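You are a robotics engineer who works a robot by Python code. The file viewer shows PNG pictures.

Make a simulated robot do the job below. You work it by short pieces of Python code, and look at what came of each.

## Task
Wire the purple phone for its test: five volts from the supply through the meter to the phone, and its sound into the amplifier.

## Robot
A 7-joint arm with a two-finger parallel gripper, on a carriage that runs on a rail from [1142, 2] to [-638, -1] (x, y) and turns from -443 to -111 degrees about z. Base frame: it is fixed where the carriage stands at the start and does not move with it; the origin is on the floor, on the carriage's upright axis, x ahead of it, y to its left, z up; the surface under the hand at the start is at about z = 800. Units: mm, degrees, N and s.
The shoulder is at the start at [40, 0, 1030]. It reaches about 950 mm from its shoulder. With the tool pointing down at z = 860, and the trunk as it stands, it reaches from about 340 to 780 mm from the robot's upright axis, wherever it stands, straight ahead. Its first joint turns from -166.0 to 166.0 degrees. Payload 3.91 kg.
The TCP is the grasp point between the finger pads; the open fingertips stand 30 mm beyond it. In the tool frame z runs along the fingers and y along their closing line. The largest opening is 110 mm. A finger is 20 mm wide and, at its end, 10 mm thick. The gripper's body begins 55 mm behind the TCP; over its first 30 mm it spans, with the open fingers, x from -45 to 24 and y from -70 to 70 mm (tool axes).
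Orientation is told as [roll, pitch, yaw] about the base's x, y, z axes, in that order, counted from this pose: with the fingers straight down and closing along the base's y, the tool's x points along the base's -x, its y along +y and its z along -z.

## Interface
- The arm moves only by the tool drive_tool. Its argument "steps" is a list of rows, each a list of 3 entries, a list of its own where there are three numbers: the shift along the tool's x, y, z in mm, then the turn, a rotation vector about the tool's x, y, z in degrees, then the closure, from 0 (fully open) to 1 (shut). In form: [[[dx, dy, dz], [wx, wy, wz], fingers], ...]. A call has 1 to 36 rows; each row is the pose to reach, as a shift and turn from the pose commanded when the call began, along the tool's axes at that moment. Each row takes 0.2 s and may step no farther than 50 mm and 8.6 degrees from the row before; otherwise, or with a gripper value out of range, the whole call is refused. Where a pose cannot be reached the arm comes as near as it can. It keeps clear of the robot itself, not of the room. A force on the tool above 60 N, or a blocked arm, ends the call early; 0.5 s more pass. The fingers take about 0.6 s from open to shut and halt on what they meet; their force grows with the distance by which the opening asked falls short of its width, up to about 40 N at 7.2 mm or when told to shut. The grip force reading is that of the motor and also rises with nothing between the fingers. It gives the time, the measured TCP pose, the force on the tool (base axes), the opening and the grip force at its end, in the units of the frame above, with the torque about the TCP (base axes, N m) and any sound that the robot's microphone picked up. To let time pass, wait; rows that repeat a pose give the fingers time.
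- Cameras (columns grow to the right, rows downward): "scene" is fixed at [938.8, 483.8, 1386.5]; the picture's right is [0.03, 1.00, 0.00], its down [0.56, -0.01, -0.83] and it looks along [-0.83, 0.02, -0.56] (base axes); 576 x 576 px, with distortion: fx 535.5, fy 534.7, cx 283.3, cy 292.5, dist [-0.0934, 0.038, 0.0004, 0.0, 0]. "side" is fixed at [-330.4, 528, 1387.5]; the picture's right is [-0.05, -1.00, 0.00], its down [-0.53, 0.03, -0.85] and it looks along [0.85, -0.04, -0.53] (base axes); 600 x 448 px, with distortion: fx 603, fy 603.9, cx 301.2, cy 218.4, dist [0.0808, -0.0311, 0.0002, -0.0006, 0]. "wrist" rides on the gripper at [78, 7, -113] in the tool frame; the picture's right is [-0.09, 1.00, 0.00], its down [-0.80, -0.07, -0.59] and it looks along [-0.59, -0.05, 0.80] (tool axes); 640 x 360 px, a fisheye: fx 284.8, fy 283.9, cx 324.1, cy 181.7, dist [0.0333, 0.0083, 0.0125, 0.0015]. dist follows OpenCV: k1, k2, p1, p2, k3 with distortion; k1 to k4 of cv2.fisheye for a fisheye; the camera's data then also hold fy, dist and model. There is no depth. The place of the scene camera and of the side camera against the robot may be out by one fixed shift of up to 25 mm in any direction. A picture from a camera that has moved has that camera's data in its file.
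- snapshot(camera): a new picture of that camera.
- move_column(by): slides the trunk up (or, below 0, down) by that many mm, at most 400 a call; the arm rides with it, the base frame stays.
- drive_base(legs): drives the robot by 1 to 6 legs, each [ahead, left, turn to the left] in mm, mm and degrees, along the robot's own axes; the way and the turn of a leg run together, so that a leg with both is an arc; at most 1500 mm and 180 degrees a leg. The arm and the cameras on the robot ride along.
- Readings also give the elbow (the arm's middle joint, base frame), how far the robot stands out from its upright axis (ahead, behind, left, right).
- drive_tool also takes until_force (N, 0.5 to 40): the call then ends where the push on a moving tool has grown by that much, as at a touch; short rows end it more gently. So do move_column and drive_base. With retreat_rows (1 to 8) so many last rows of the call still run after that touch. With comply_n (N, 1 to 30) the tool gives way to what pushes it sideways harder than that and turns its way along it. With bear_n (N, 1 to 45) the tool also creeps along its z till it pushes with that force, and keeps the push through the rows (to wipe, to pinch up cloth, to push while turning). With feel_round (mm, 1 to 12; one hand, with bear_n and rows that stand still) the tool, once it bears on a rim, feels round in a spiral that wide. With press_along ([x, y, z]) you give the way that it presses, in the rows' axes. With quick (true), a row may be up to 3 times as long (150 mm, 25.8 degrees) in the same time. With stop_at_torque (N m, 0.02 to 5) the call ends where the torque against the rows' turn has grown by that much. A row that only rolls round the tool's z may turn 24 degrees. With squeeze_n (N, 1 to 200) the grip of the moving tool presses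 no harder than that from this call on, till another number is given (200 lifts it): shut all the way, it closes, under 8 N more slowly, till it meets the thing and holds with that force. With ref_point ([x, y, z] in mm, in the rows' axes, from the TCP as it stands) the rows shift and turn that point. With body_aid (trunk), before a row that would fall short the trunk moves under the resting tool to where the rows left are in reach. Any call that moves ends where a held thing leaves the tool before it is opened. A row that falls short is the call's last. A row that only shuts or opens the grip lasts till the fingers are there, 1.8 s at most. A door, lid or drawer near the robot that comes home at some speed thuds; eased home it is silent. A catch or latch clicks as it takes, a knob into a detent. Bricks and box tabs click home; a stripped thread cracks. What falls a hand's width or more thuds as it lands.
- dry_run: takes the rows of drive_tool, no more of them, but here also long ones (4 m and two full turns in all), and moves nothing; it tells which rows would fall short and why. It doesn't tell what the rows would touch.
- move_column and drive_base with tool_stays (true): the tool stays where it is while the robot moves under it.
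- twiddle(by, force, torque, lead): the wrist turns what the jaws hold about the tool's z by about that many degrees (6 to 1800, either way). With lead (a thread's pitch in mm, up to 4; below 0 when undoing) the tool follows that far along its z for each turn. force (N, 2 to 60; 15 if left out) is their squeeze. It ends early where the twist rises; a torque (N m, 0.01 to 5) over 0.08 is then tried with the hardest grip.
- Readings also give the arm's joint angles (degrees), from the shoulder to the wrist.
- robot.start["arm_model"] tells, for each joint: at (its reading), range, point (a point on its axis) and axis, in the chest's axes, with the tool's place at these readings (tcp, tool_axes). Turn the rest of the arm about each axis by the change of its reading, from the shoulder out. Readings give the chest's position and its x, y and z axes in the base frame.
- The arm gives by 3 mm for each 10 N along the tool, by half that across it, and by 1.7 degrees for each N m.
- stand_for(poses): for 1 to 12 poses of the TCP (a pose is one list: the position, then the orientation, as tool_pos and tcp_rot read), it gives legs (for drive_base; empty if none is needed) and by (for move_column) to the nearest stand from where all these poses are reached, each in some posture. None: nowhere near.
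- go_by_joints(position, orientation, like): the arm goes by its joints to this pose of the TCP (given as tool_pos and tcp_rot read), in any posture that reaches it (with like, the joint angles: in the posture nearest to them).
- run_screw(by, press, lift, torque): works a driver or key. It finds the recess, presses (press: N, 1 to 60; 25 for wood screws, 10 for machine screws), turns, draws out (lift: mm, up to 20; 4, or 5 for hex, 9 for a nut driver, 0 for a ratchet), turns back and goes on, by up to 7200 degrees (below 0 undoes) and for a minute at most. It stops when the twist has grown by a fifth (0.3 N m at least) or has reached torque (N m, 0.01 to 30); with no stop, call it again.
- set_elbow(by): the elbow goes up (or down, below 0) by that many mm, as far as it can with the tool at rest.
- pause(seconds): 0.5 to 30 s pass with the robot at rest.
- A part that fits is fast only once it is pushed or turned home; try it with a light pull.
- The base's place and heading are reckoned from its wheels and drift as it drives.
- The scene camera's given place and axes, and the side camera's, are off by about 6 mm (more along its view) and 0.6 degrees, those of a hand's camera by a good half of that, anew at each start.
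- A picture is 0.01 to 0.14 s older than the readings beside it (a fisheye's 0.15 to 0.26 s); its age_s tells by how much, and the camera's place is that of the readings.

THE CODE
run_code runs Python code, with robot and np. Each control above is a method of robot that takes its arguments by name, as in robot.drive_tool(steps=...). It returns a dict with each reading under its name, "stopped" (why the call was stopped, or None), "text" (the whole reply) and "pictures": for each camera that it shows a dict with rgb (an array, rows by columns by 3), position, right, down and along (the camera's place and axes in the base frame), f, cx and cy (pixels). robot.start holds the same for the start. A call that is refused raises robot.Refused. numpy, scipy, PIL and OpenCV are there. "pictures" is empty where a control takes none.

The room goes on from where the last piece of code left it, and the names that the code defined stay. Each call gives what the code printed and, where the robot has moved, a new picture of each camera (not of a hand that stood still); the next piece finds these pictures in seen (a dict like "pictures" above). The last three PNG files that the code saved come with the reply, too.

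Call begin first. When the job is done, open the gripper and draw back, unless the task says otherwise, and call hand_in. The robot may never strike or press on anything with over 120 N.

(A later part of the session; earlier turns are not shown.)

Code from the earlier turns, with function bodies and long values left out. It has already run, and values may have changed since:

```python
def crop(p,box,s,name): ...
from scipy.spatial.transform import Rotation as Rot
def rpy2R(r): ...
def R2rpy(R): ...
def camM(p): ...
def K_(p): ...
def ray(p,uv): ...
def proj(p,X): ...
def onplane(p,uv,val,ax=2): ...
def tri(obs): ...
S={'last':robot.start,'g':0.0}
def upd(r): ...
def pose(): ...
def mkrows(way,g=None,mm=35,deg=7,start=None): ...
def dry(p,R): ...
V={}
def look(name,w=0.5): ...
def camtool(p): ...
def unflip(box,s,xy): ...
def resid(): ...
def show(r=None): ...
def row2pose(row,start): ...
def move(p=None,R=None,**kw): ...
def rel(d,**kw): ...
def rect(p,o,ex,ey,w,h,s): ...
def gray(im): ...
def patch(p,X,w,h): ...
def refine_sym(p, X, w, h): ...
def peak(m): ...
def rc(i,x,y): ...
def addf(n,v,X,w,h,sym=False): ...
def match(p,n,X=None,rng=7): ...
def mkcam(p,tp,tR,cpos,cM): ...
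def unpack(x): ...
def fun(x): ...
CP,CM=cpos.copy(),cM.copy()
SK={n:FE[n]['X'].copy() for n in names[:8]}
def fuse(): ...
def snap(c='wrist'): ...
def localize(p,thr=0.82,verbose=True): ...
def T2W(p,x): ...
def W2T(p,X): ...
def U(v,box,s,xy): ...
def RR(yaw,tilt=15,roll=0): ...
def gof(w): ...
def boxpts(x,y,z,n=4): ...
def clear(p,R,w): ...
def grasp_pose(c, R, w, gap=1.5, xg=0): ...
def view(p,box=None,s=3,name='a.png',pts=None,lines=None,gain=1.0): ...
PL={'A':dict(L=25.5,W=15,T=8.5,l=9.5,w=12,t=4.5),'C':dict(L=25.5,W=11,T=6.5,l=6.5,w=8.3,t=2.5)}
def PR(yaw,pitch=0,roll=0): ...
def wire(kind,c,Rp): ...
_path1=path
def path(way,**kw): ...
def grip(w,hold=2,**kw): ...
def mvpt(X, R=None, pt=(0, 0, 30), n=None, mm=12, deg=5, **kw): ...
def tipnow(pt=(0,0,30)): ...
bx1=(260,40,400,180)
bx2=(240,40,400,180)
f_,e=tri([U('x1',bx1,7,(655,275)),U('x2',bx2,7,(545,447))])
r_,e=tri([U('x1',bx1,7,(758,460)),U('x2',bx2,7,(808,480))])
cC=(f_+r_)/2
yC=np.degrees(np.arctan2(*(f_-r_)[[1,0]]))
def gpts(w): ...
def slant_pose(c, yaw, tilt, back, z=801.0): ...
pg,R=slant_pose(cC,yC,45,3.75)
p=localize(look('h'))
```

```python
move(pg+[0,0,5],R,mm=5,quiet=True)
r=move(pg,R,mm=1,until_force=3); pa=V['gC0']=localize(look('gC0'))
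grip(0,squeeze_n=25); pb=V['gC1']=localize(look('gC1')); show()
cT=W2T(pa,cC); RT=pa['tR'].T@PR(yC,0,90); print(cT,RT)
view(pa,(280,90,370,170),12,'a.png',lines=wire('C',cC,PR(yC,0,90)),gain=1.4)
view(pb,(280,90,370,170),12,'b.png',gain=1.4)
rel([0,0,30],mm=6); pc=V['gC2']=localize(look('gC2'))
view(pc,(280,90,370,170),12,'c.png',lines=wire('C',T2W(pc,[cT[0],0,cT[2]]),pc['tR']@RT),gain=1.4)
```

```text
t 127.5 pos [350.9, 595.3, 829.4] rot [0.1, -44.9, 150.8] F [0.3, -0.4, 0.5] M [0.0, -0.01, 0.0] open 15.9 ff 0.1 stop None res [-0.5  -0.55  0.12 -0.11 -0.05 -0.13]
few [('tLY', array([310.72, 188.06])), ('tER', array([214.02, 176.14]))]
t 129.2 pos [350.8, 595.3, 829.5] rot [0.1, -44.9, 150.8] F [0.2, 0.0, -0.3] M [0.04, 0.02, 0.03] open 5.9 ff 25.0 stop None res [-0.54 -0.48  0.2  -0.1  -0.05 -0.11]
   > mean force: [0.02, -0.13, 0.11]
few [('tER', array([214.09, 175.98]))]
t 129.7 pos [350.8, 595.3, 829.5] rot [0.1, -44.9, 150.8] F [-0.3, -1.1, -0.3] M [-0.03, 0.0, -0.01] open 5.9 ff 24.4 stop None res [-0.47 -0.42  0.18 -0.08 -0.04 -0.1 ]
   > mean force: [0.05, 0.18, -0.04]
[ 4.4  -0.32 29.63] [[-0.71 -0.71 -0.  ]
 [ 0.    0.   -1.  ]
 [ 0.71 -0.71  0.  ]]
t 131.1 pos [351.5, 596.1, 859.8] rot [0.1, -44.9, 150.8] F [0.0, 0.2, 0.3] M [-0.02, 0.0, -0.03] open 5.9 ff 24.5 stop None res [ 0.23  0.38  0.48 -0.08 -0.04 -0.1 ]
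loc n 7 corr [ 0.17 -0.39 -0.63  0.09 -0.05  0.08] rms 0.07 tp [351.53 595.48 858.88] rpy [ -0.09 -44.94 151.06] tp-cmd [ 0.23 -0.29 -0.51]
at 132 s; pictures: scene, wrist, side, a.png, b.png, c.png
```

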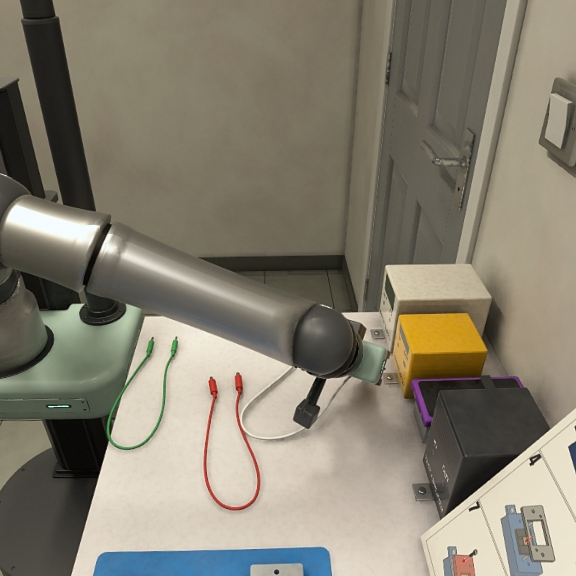

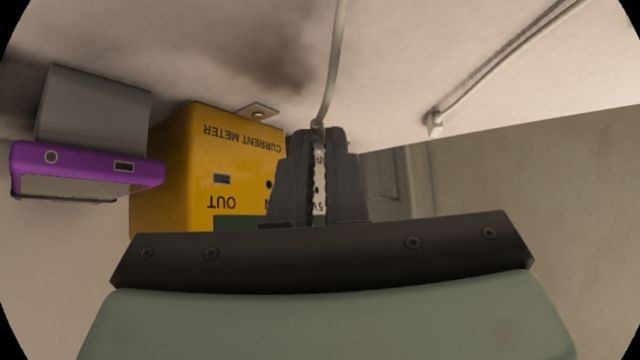

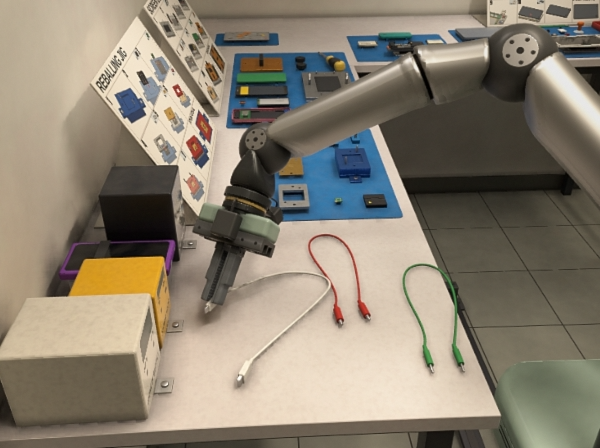

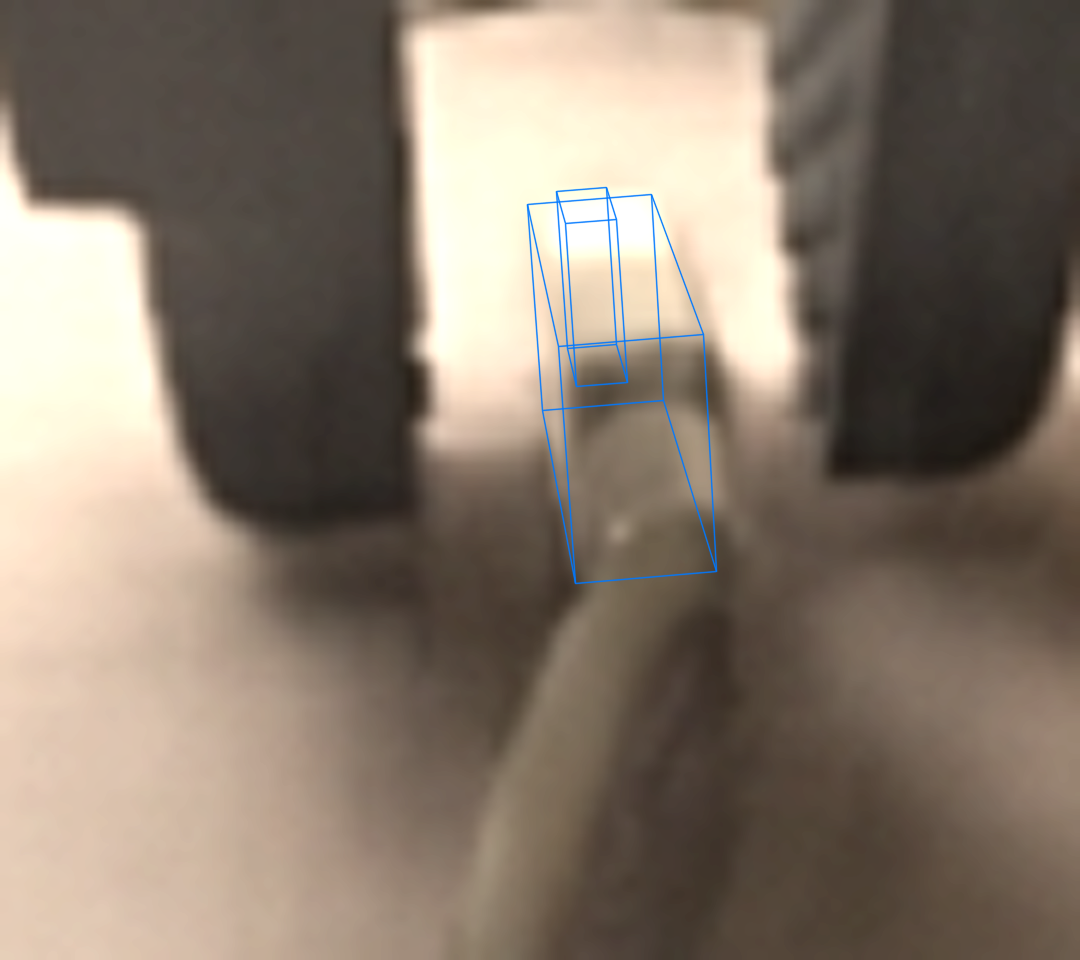

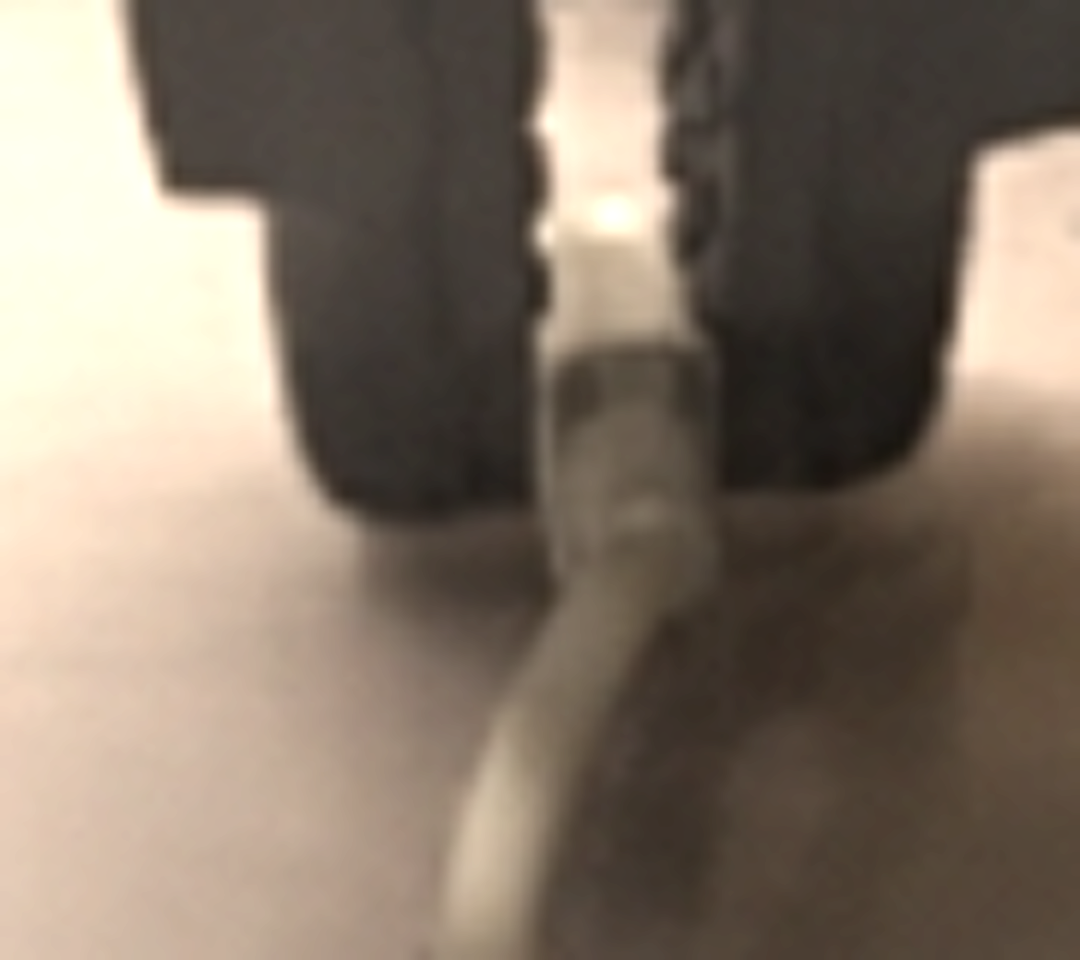

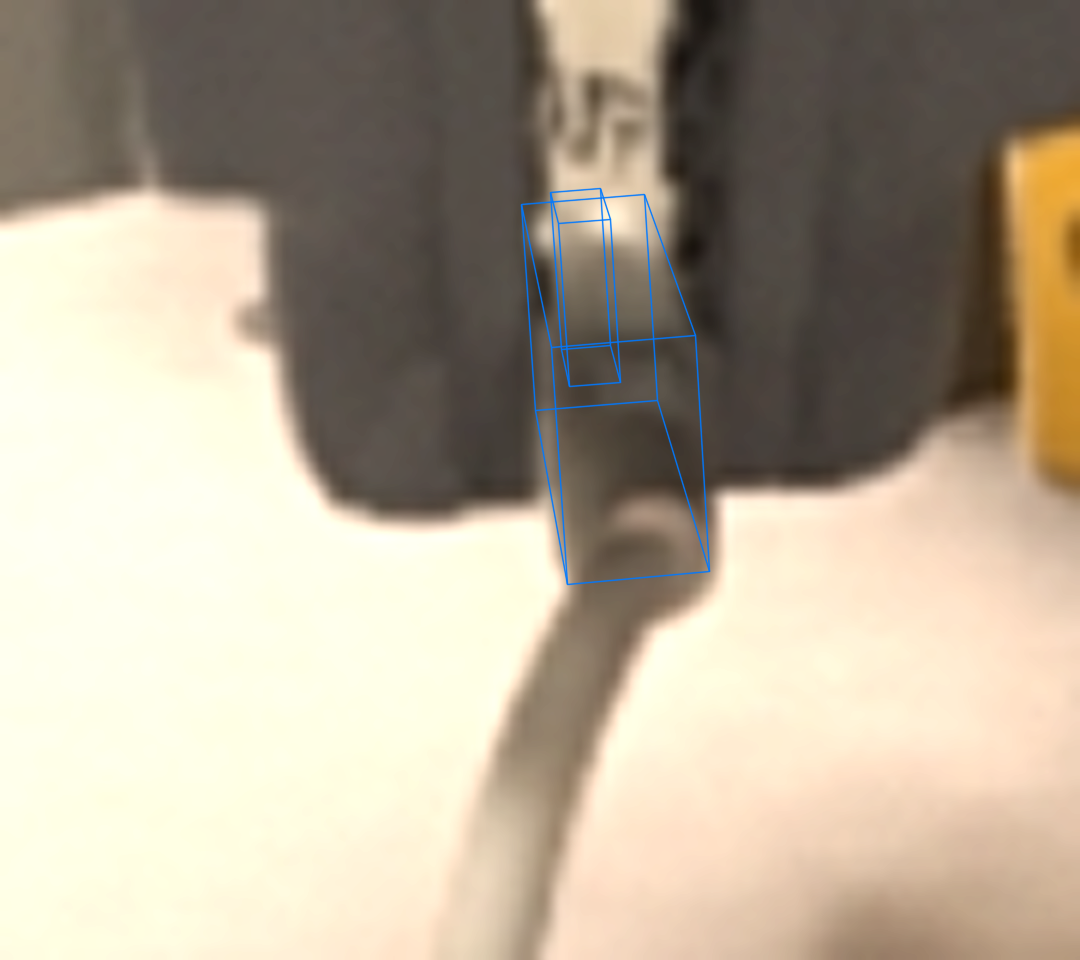

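```python
cT=np.array([cT[0],-0.3,cT[2]])-0.6*RT[:,1]
def tipT(kind): return cT+RT[:,0]*(PL[kind]['L']/2+PL[kind]['l'])
tC=tipT('C'); print(tC)
def levelR(side,eps,yaw=90):
    R=PR(yaw,0,90+(90 if side=='R' else -90))@RT.T
    z=R[:,2].copy(); z[2]=0; z/=np.linalg.norm(z)
    return Rot.from_rotvec(np.cross([0,0,1],z)*eps,degrees=True).as_matrix()@R
for side in 'LR':
    for eps in (6,7,8):
        R=levelR(side,eps); p_=SK['pU']-R@tC
        print(side,eps,R[:,2],p_,clear(p_,R,6),clear(p_+[0,6.5,0],R,6))
    R1=RR(110,45); R2=RR(95,45,45 if side=='R' else -45); R3=levelR(side,12)
    way=[(np.array([390,610,860])-R1@tC,R1),(np.array([410,630,870])-R2@tC,R2),(np.array([414,640,870])-R3@tC,R3)]
    print(robot.dry_run(steps=mkrows(way,mm=60,deg=10,start=S['cmd']))['text'])
```

```text
[-8.44 -0.28 43.3 ]
L 6 [ 0.7  0.7 -0.1] [389.48 633.57 853.36] {'f_table': 32.2, 'f_ph': 8.1, 'b_table': 0.4, 'b_met': 40.7} {'f_table': 32.2, 'f_ph': 1.6, 'b_table': 0.4, 'b_met': 34.2}
L 7 [ 0.7   0.7  -0.12] [389.54 633.63 854.11] {'f_table': 32.8, 'f_ph': 8.0, 'b_table': 2.2, 'b_met': 40.1} {'f_table': 32.8, 'f_ph': 1.5, 'b_table': 2.2, 'b_met': 33.6}
L 8 [ 0.7   0.7  -0.14] [389.61 633.69 854.86] {'f_table': 33.4, 'f_ph': 7.9, 'b_table': 4.0, 'b_met': 39.7} {'f_table': 33.4, 'f_ph': 1.4, 'b_table': 4.0, 'b_met': 33.2}
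every row is in reach
R 6 [-0.7  0.7 -0.1] [438.51 633.61 853.96] {'f_table': 32.8, 'f_ph': 8.0, 'b_table': 1.0, 'b_amp': 38.8} {'f_table': 32.8, 'f_ph': 1.5, 'b_table': 1.0, 'b_amp': 32.3}
R 7 [-0.7   0.7  -0.12] [438.44 633.68 854.71] {'f_table': 33.4, 'f_ph': 7.9, 'b_table': 2.8, 'b_amp': 37.9} {'f_table': 33.4, 'f_ph': 1.4, 'b_table': 2.8, 'b_amp': 31.4}
R 8 [-0.7   0.7  -0.14] [438.37 633.75 855.46] {'f_table': 34.0, 'f_ph': 7.9, 'b_table': 4.7, 'b_amp': 37.0} {'f_table': 34.0, 'f_ph': 1.4, 'b_table': 4.7, 'b_amp': 30.5}
every row is in reach
at 132 s; pictures: scene, wrist, side
```

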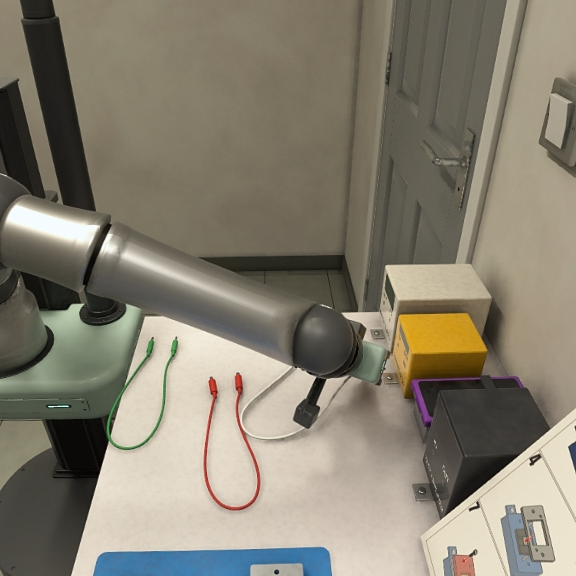

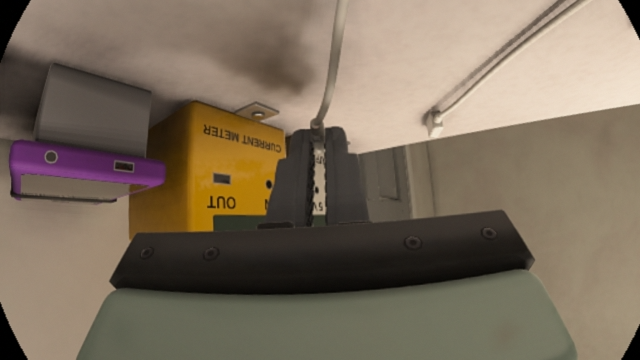

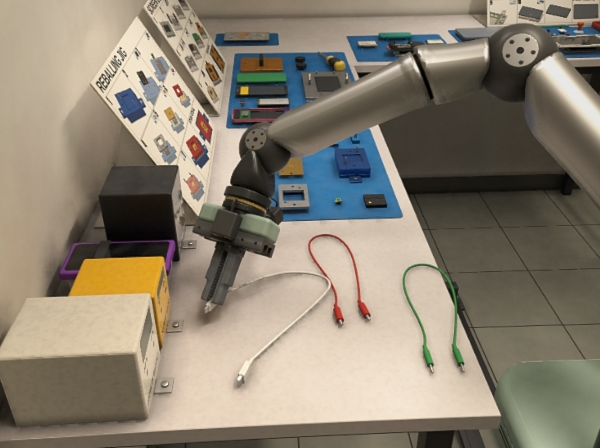

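```python
def J(): print('J',S['last']['joint angles'],'elbow',S['last']['elbow'])
mvpt([385,615,850],RR(115,45,25),pt=tC,quiet=True); J()
mvpt([410,630,865],RR(98,45,55),pt=tC,quiet=True); J()
mvpt([414,640,865],levelR('R',14),pt=tC); J()
p=localize(look('h')); view(p,(200,60,440,230),5,'a.png',lines=wire('C',T2W(p,cT),p['tR']@RT))
```

```text
J [-27.3, 48.1, 43.7, 86.0, 24.7, 48.0, -62.9] elbow [444.2, 162.1, 1152.2]
posture! [-23.6, 55.4, 45.2, 81.8, 38.9, 53.3, -46.1] [475.3, 158.0, 1117.8]
J [-23.6, 55.4, 45.2, 81.8, 38.9, 53.3, -46.1] elbow [475.3, 158.0, 1117.8]
t 137.2 pos [438.1, 604.5, 876.3] rot [75.8, 0.1, 45.1] F [0.0, -0.3, -0.6] M [0.03, 0.0, 0.03] open 5.9 ff 24.6 stop None res [ 0.38  0.1   0.53 -0.15 -0.1   0.07]
posture! [-23.3, 58.4, 44.2, 82.4, 50.8, 54.7, -29.8] [488.0, 156.0, 1094.3]
J [-23.3, 58.4, 44.2, 82.4, 50.8, 54.7, -29.8] elbow [488.0, 156.0, 1094.3]
loc n 6 corr [ 1.18 -0.1  -0.61  0.04 -0.03  0.05] rms 0.07 tp [439.01 604.34 875.34] rpy [75.98  0.03 45.15] tp-cmd [ 1.25 -0.07 -0.5 ]
at 138 s; pictures: scene, wrist, side, a.png
```

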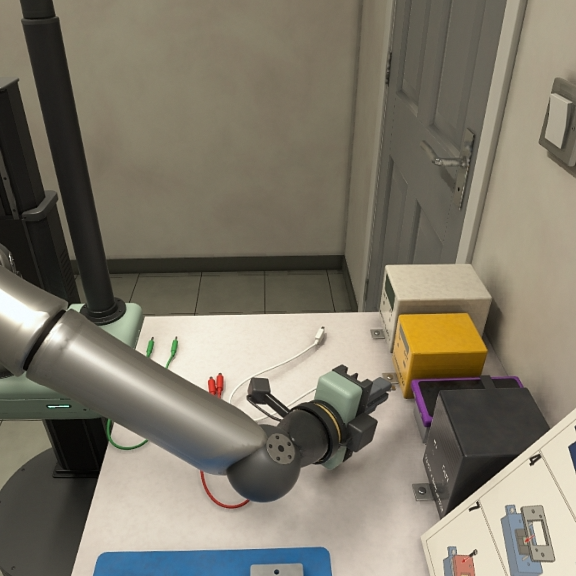

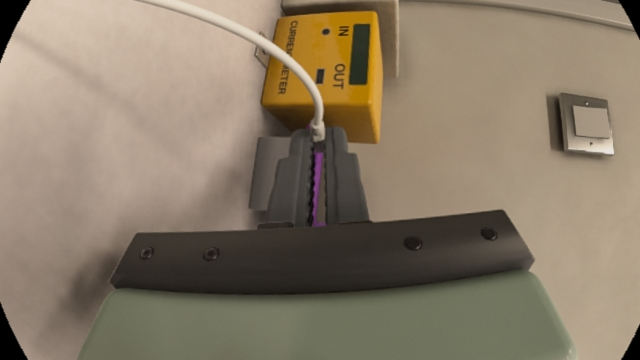

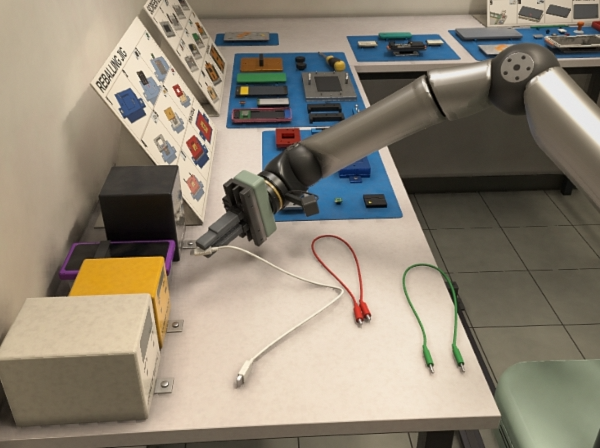

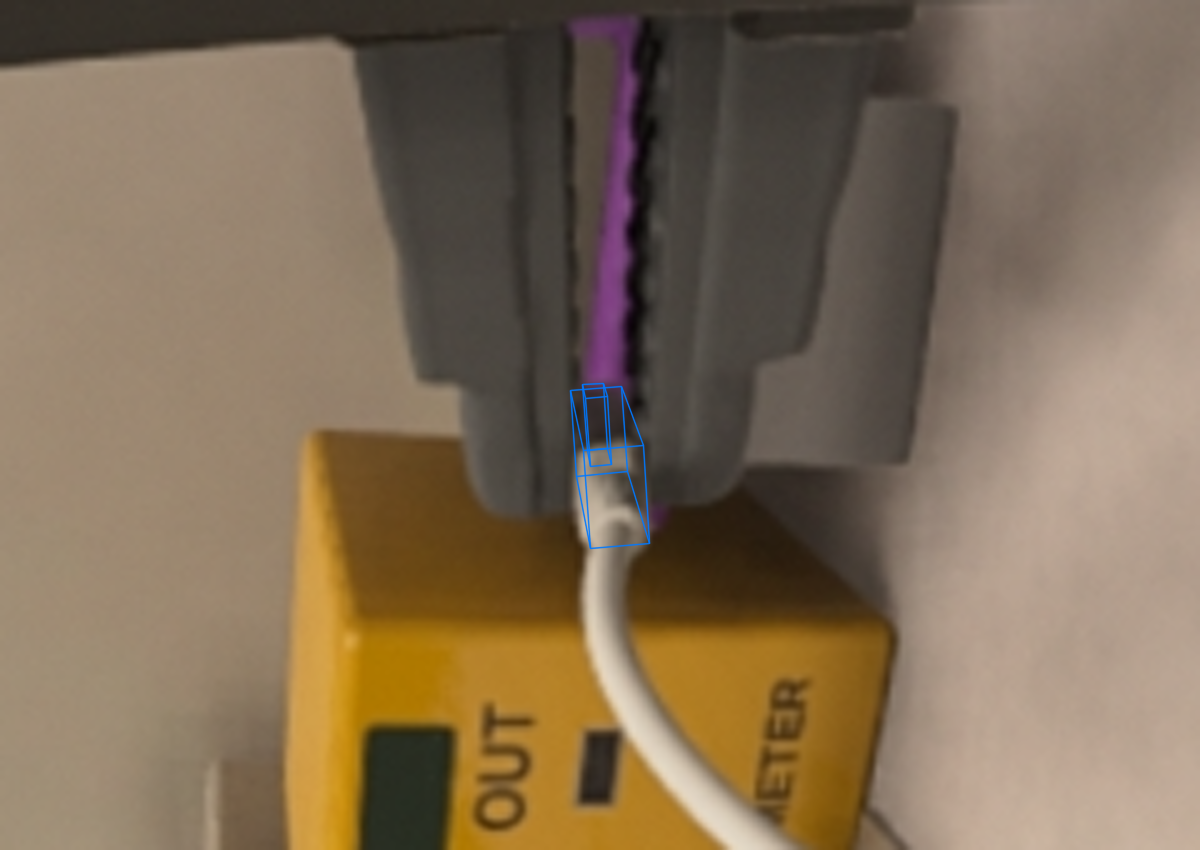

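```python
_path2=path
def path(way,**kw):
    r=_path1(way,**kw)
    if 'out of reach' in r['text'] or (r['stopped'] and 'until_force' not in kw and 'bear_n' not in kw): raise RuntimeError('move ended early')
    j=r['joint angles']
    if abs(j[5])<15 or abs(j[6])>155 or r['elbow'][2]<1020: print('posture!',j,r['elbow'])
    return r
mvpt([414,655,860],levelR('R',6),pt=tC,quiet=True,mm=5,deg=2)
p=localize(look('h'))
r=mvpt([414,655,846],pt=tC,mm=0.8,until_force=2.5); 
p=localize(look('h')); print(T2W(p,tC),clear(p['tp'],p['tR'],6)); show()
view(p,(200,60,440,230),5,'a.png',lines=wire('C',T2W(p,cT),p['tR']@RT),pts=[SK['pU']])
```

```text
loc n 5 corr [ 0.79 -0.1  -0.62 -0.07 -0.1  -0.03] rms 0.03 tp [439.55 618.25 864.39] rpy [83.82  0.06 44.94] tp-cmd [ 0.97 -0.29 -0.5 ]
t 143.4 pos [438.8, 617.4, 851.2] rot [83.9, 0.1, 44.9] F [-0.4, -0.5, 0.2] M [-0.03, 0.02, -0.03] open 5.9 ff 24.7 stop None res [ 0.32 -1.22  0.36 -0.07 -0.03 -0.12]
loc n 6 corr [ 1.04  0.17 -1.01 -0.05 -0.08  0.01] rms 0.06 tp [439.64 618.31 850.  ] rpy [83.85  0.07 44.98] tp-cmd [ 1.13 -0.15 -0.88]
[415.2  654.71 845.07] {'f_table': 28.8, 'f_ph': 22.7, 'b_table': -2.8, 'b_amp': 54.0}
t 143.9 pos [438.8, 617.4, 851.3] rot [83.9, 0.1, 44.9] F [0.4, 0.4, 0.1] M [-0.02, 0.02, 0.03] open 5.9 ff 24.8 stop None res [ 0.28 -1.07  0.42 -0.06 -0.03 -0.11]
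   > mean force: [-0.04, -0.11, -0.2]
at 144 s; pictures: scene, wrist, side, a.png
```

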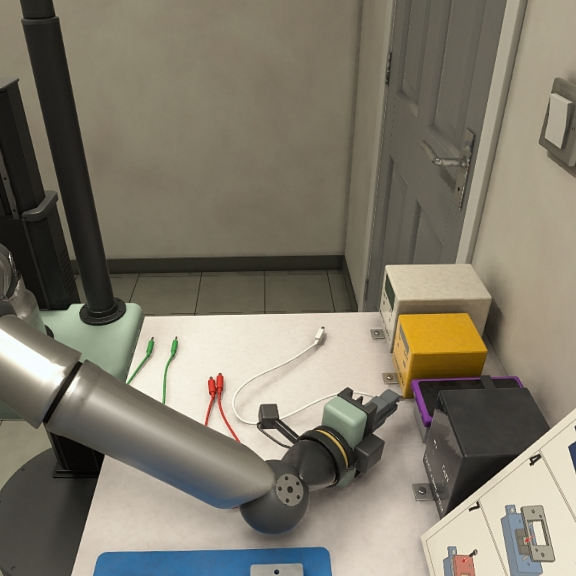

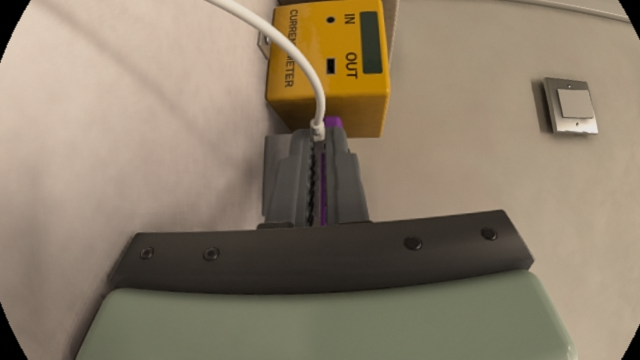

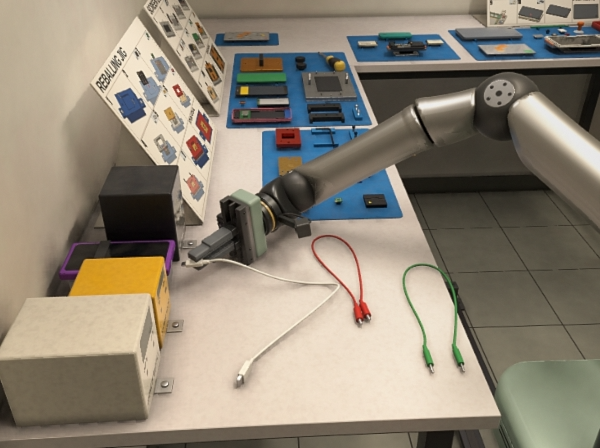

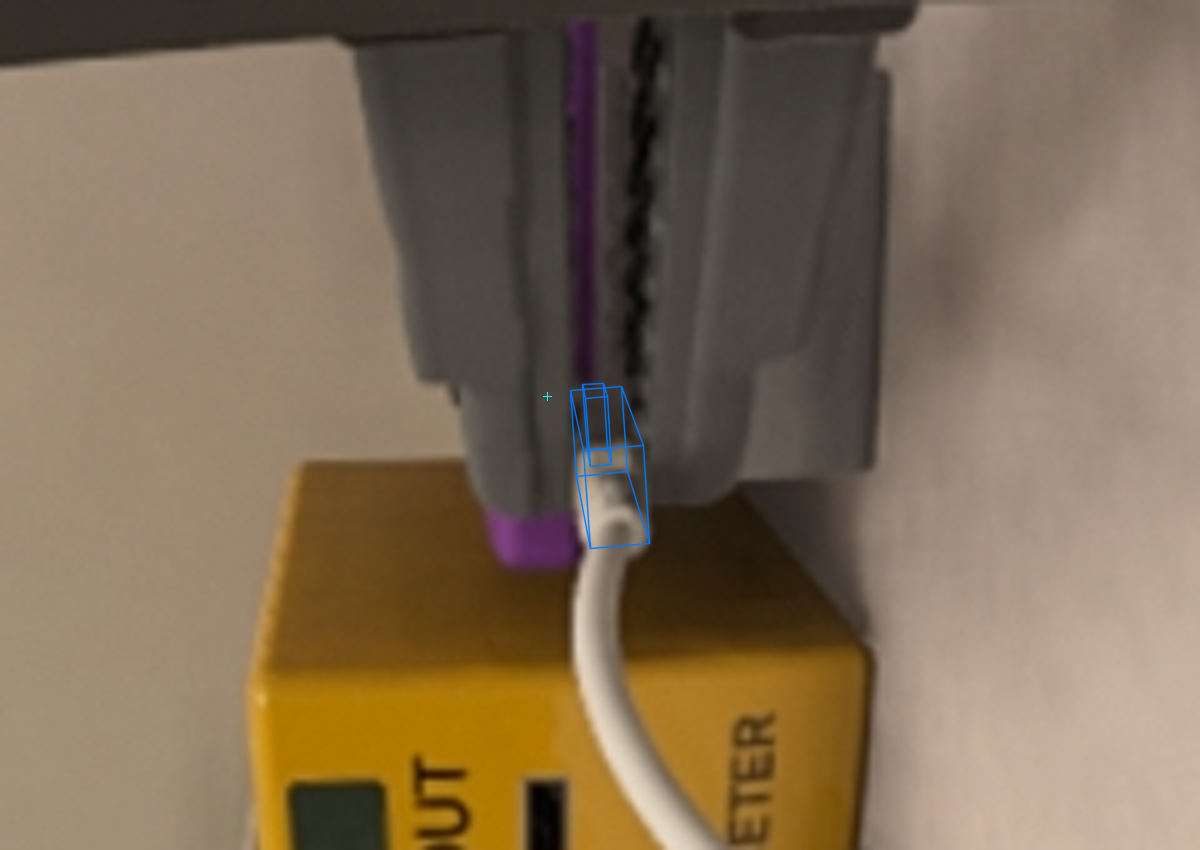

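```python
mvpt([414,655,858],pt=tC,quiet=True,mm=5)
mvpt([414,655,857],levelR('R',2),pt=tC,quiet=True,mm=5,deg=1.5)
r=mvpt([414,655,846],pt=tC,mm=0.7,until_force=2.5); 
p=localize(look('h')); print(T2W(p,tC),clear(p['tp'],p['tR'],6)); show()
```

```text
t 148.4 pos [437.0, 618.9, 854.0] rot [87.6, 0.0, 45.0] F [0.0, -0.5, 1.9] M [-0.03, -0.05, 0.0] open 5.9 ff 25.1 stop stopped in row 10: the force on the tool changed by as much as was asked; the commanded pose now lies on the row's line, as far along as the tool got res [0. 0. 0. 0. 0. 0.]
   > stopped in row 10: the force on the tool changed by as much as was asked; the commanded pose now lies on the row's line, as far along as the tool got
loc n 4 corr [ 2.33 -0.4  -0.84  0.03 -0.06 -0.01] rms 0.05 tp [439.33 618.5  853.16] rpy [87.58 -0.06 44.99] tp-cmd [ 2.33 -0.4  -0.84]
[414.72 655.05 851.06] {'f_table': 32.7, 'f_ph': 23.1, 'b_table': -3.5, 'b_amp': 56.8}
t 148.9 pos [437.0, 618.9, 854.0] rot [87.6, 0.0, 45.0] F [0.8, -0.4, 1.0] M [-0.07, -0.07, -0.04] open 5.9 ff 24.5 stop None res [0. 0. 0. 0. 0. 0.]
   > mean force: [0.28, -0.3, 1.35]
at 149 s; pictures: scene, wrist, side
```

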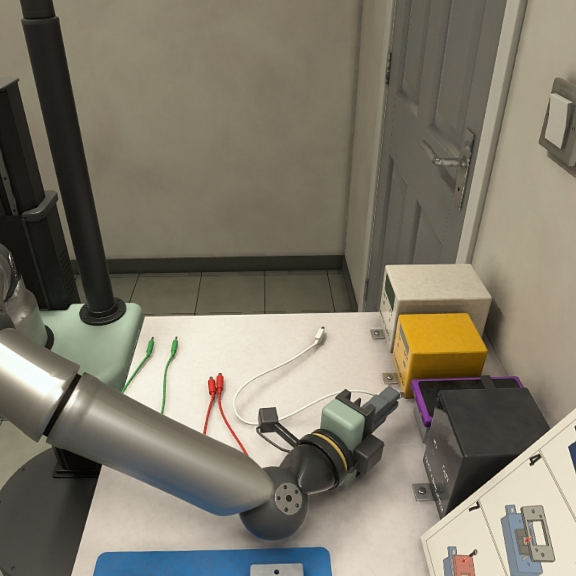

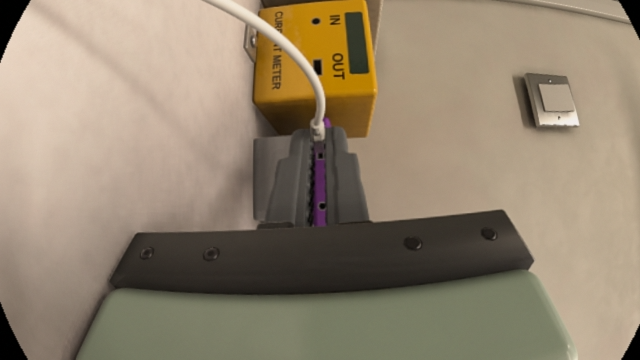

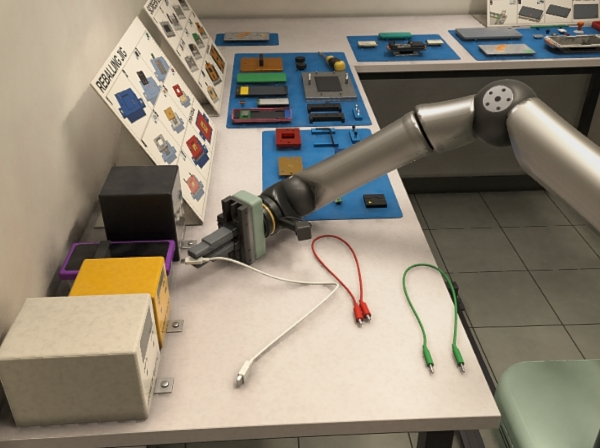

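```python
def sync(name='h',verbose=False):
    p=localize(look(name),verbose=verbose); V[name]=p
    S['cmd']=(p['tp'].copy(),p['tR'].copy()); S['n']=8
    return p
def servo(X,R,pt,n=3,tol=0.2):
    S['nofilt']=True
    for i in range(n):
        mvpt(X,R,pt=pt,quiet=True,mm=4,deg=2); p=sync()
        e=T2W(p,pt)-X; er=Rot.from_matrix(p['tR']@R.T).as_rotvec(degrees=True); print('err',e,er)
        if np.abs(e).max()<tol and np.abs(er).max()<.3: break
    S['nofilt']=False
    return p
rel([0,0,3],quiet=True); p=sync()
Ri=levelR('R',4.4)
mvpt([414,658,852],Ri,pt=tC,quiet=True)
p=servo(SK['pU']+[0,-3,0],Ri,tC); show()
def sockrect(X,w,h): 
    c=[X+[a*w/2,0,b*h/2] for a,b in((1,1),(-1,1),(-1,-1),(1,-1),(1,1))]; return list(zip(c[:-1],c[1:]))
view(p,(285,110,355,180),14,'a.png',gain=1.8)
view(p,(285,110,355,180),14,'b.png',lines=wire('C',T2W(p,cT),p['tR']@RT)[12:]+sockrect(SK['pU'],9,3.2),gain=1.8)
sdp=snap('side'); crop(sdp,(150,220,250,300),10,'c.png')
```

```text
err [ 0.17  0.45 -0.02] [ 0.11  0.15 -0.  ]
err [0.3  0.23 0.15] [0.25 0.16 0.05]
err [ 0.08 -0.25 -0.33] [-0.09  0.17  0.06]
t 153.8 pos [437.2, 630.4, 853.7] rot [85.5, 0.4, 45.1] F [-0.2, 0.6, -0.9] M [0.02, 0.05, 0.02] open 5.9 ff 24.6 stop None res [-1.52  0.09  1.29 -0.2   0.01 -0.01]
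   > mean force: [0.11, 0.0, 0.43]
at 154 s; pictures: scene, wrist, side, a.png, b.png, c.png
```

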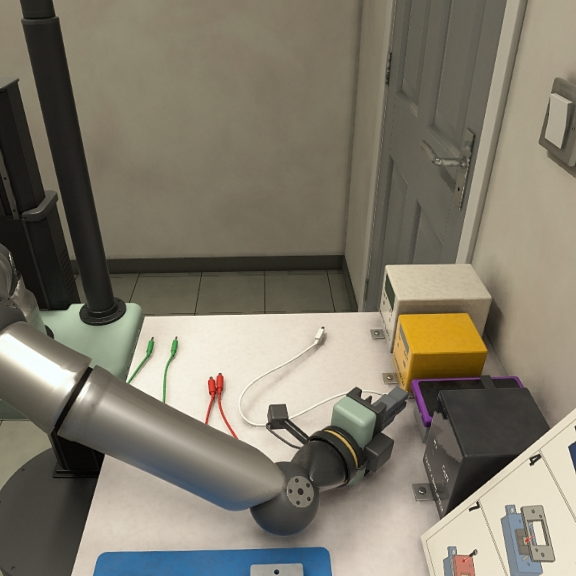

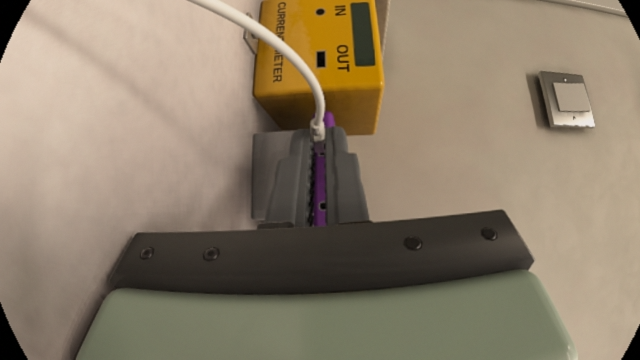

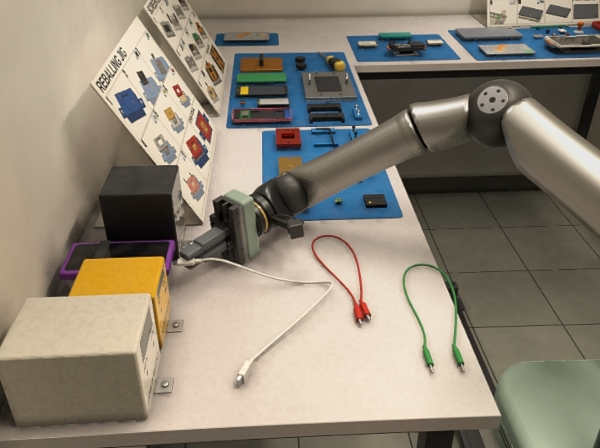

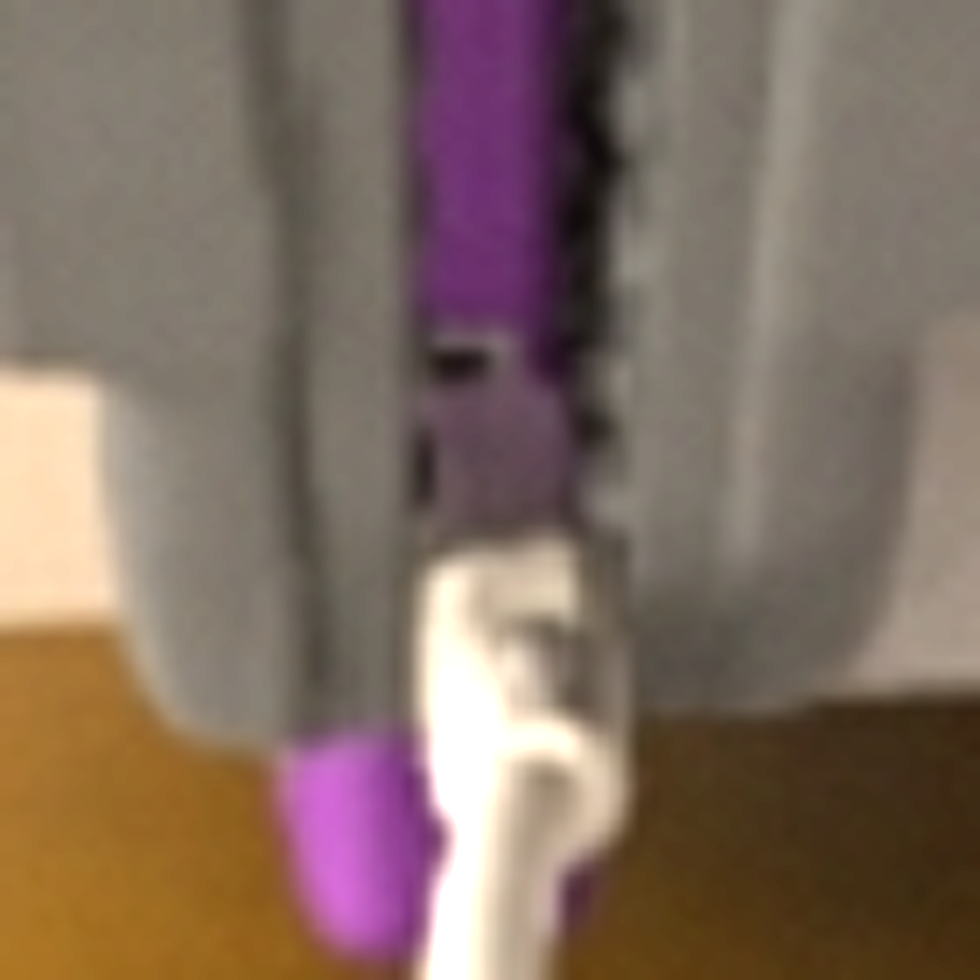

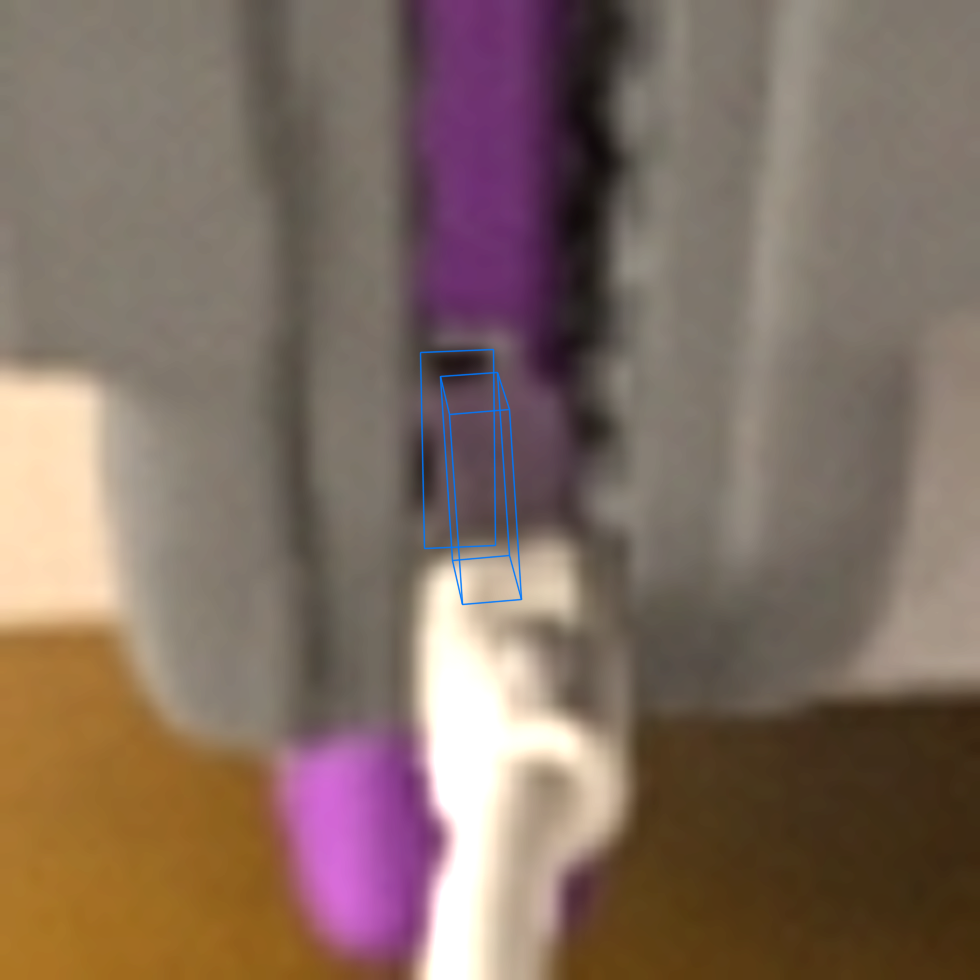

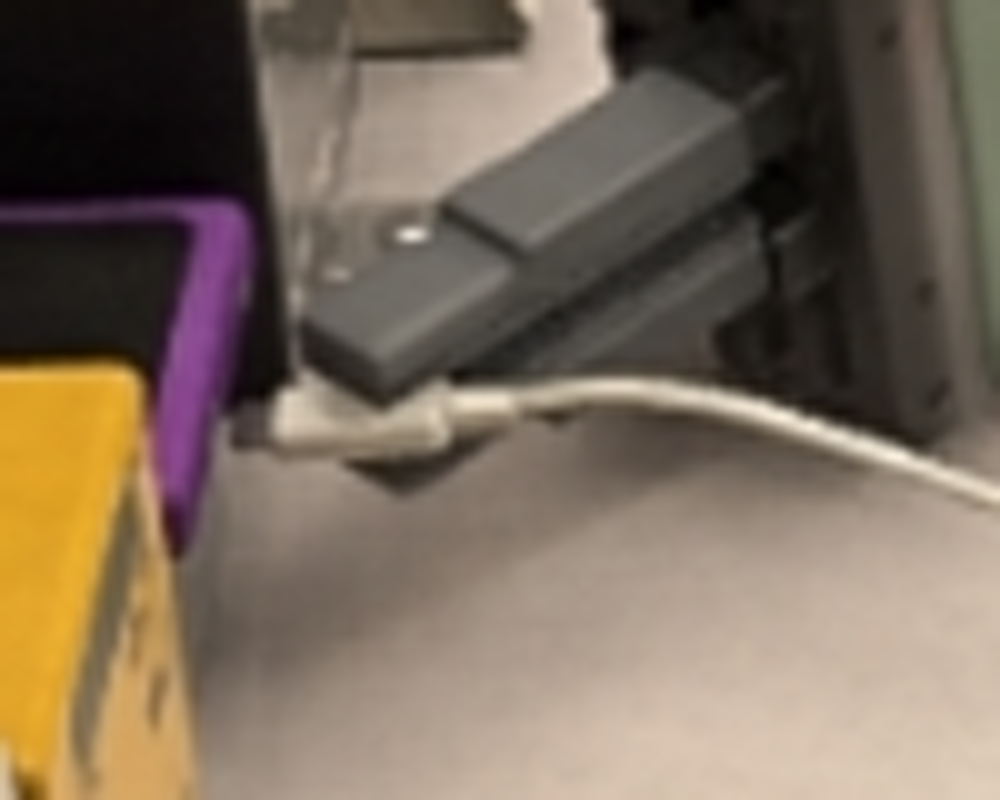

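```python
S['nofilt']=True
def stat(pt,name='h'):
    p=V[name]=localize(look(name),verbose=False); r=S['last']
    mf=[l for l in r['text'].split('\n') if 'mean' in l or 'sound' in l]
    print('tip',T2W(p,pt),'rpy',R2rpy(p['tR']),mf,'M',r['moment'],'open',r['opening']); return p
mvpt(SK['pU']+[0,-2,0],pt=tC,quiet=True)
r=mvpt(SK['pU']+[0,7,0],pt=tC,mm=0.5,until_force=5)
p=stat(tC)
view(p,(285,110,355,180),14,'a.png',gain=1.8)
sdp=snap('side'); crop(sdp,(150,220,250,300),10,'c.png')
```

```text
t 157.0 pos [437.8, 633.6, 853.3] rot [85.5, 0.4, 45.1] F [0.9, -0.7, -0.2] M [0.01, -0.01, -0.05] open 5.9 ff 24.2 stop stopped in row 10: the force on the tool changed by as much as was asked; the commanded pose now lies on the row's line, as far along as the tool got res [0. 0. 0. 0. 0. 0.]
   > stopped in row 10: the force on the tool changed by as much as was asked; the commanded pose now lies on the row's line, as far along as the tool got
tip [414.06 670.38 849.11] rpy [85.48  0.42 45.01] ['mean force: [-0.01, -0.02, -0.2]'] M [0.0, 0.0, -0.02] open 5.9
at 157 s; pictures: scene, wrist, side, a.png, c.png
```

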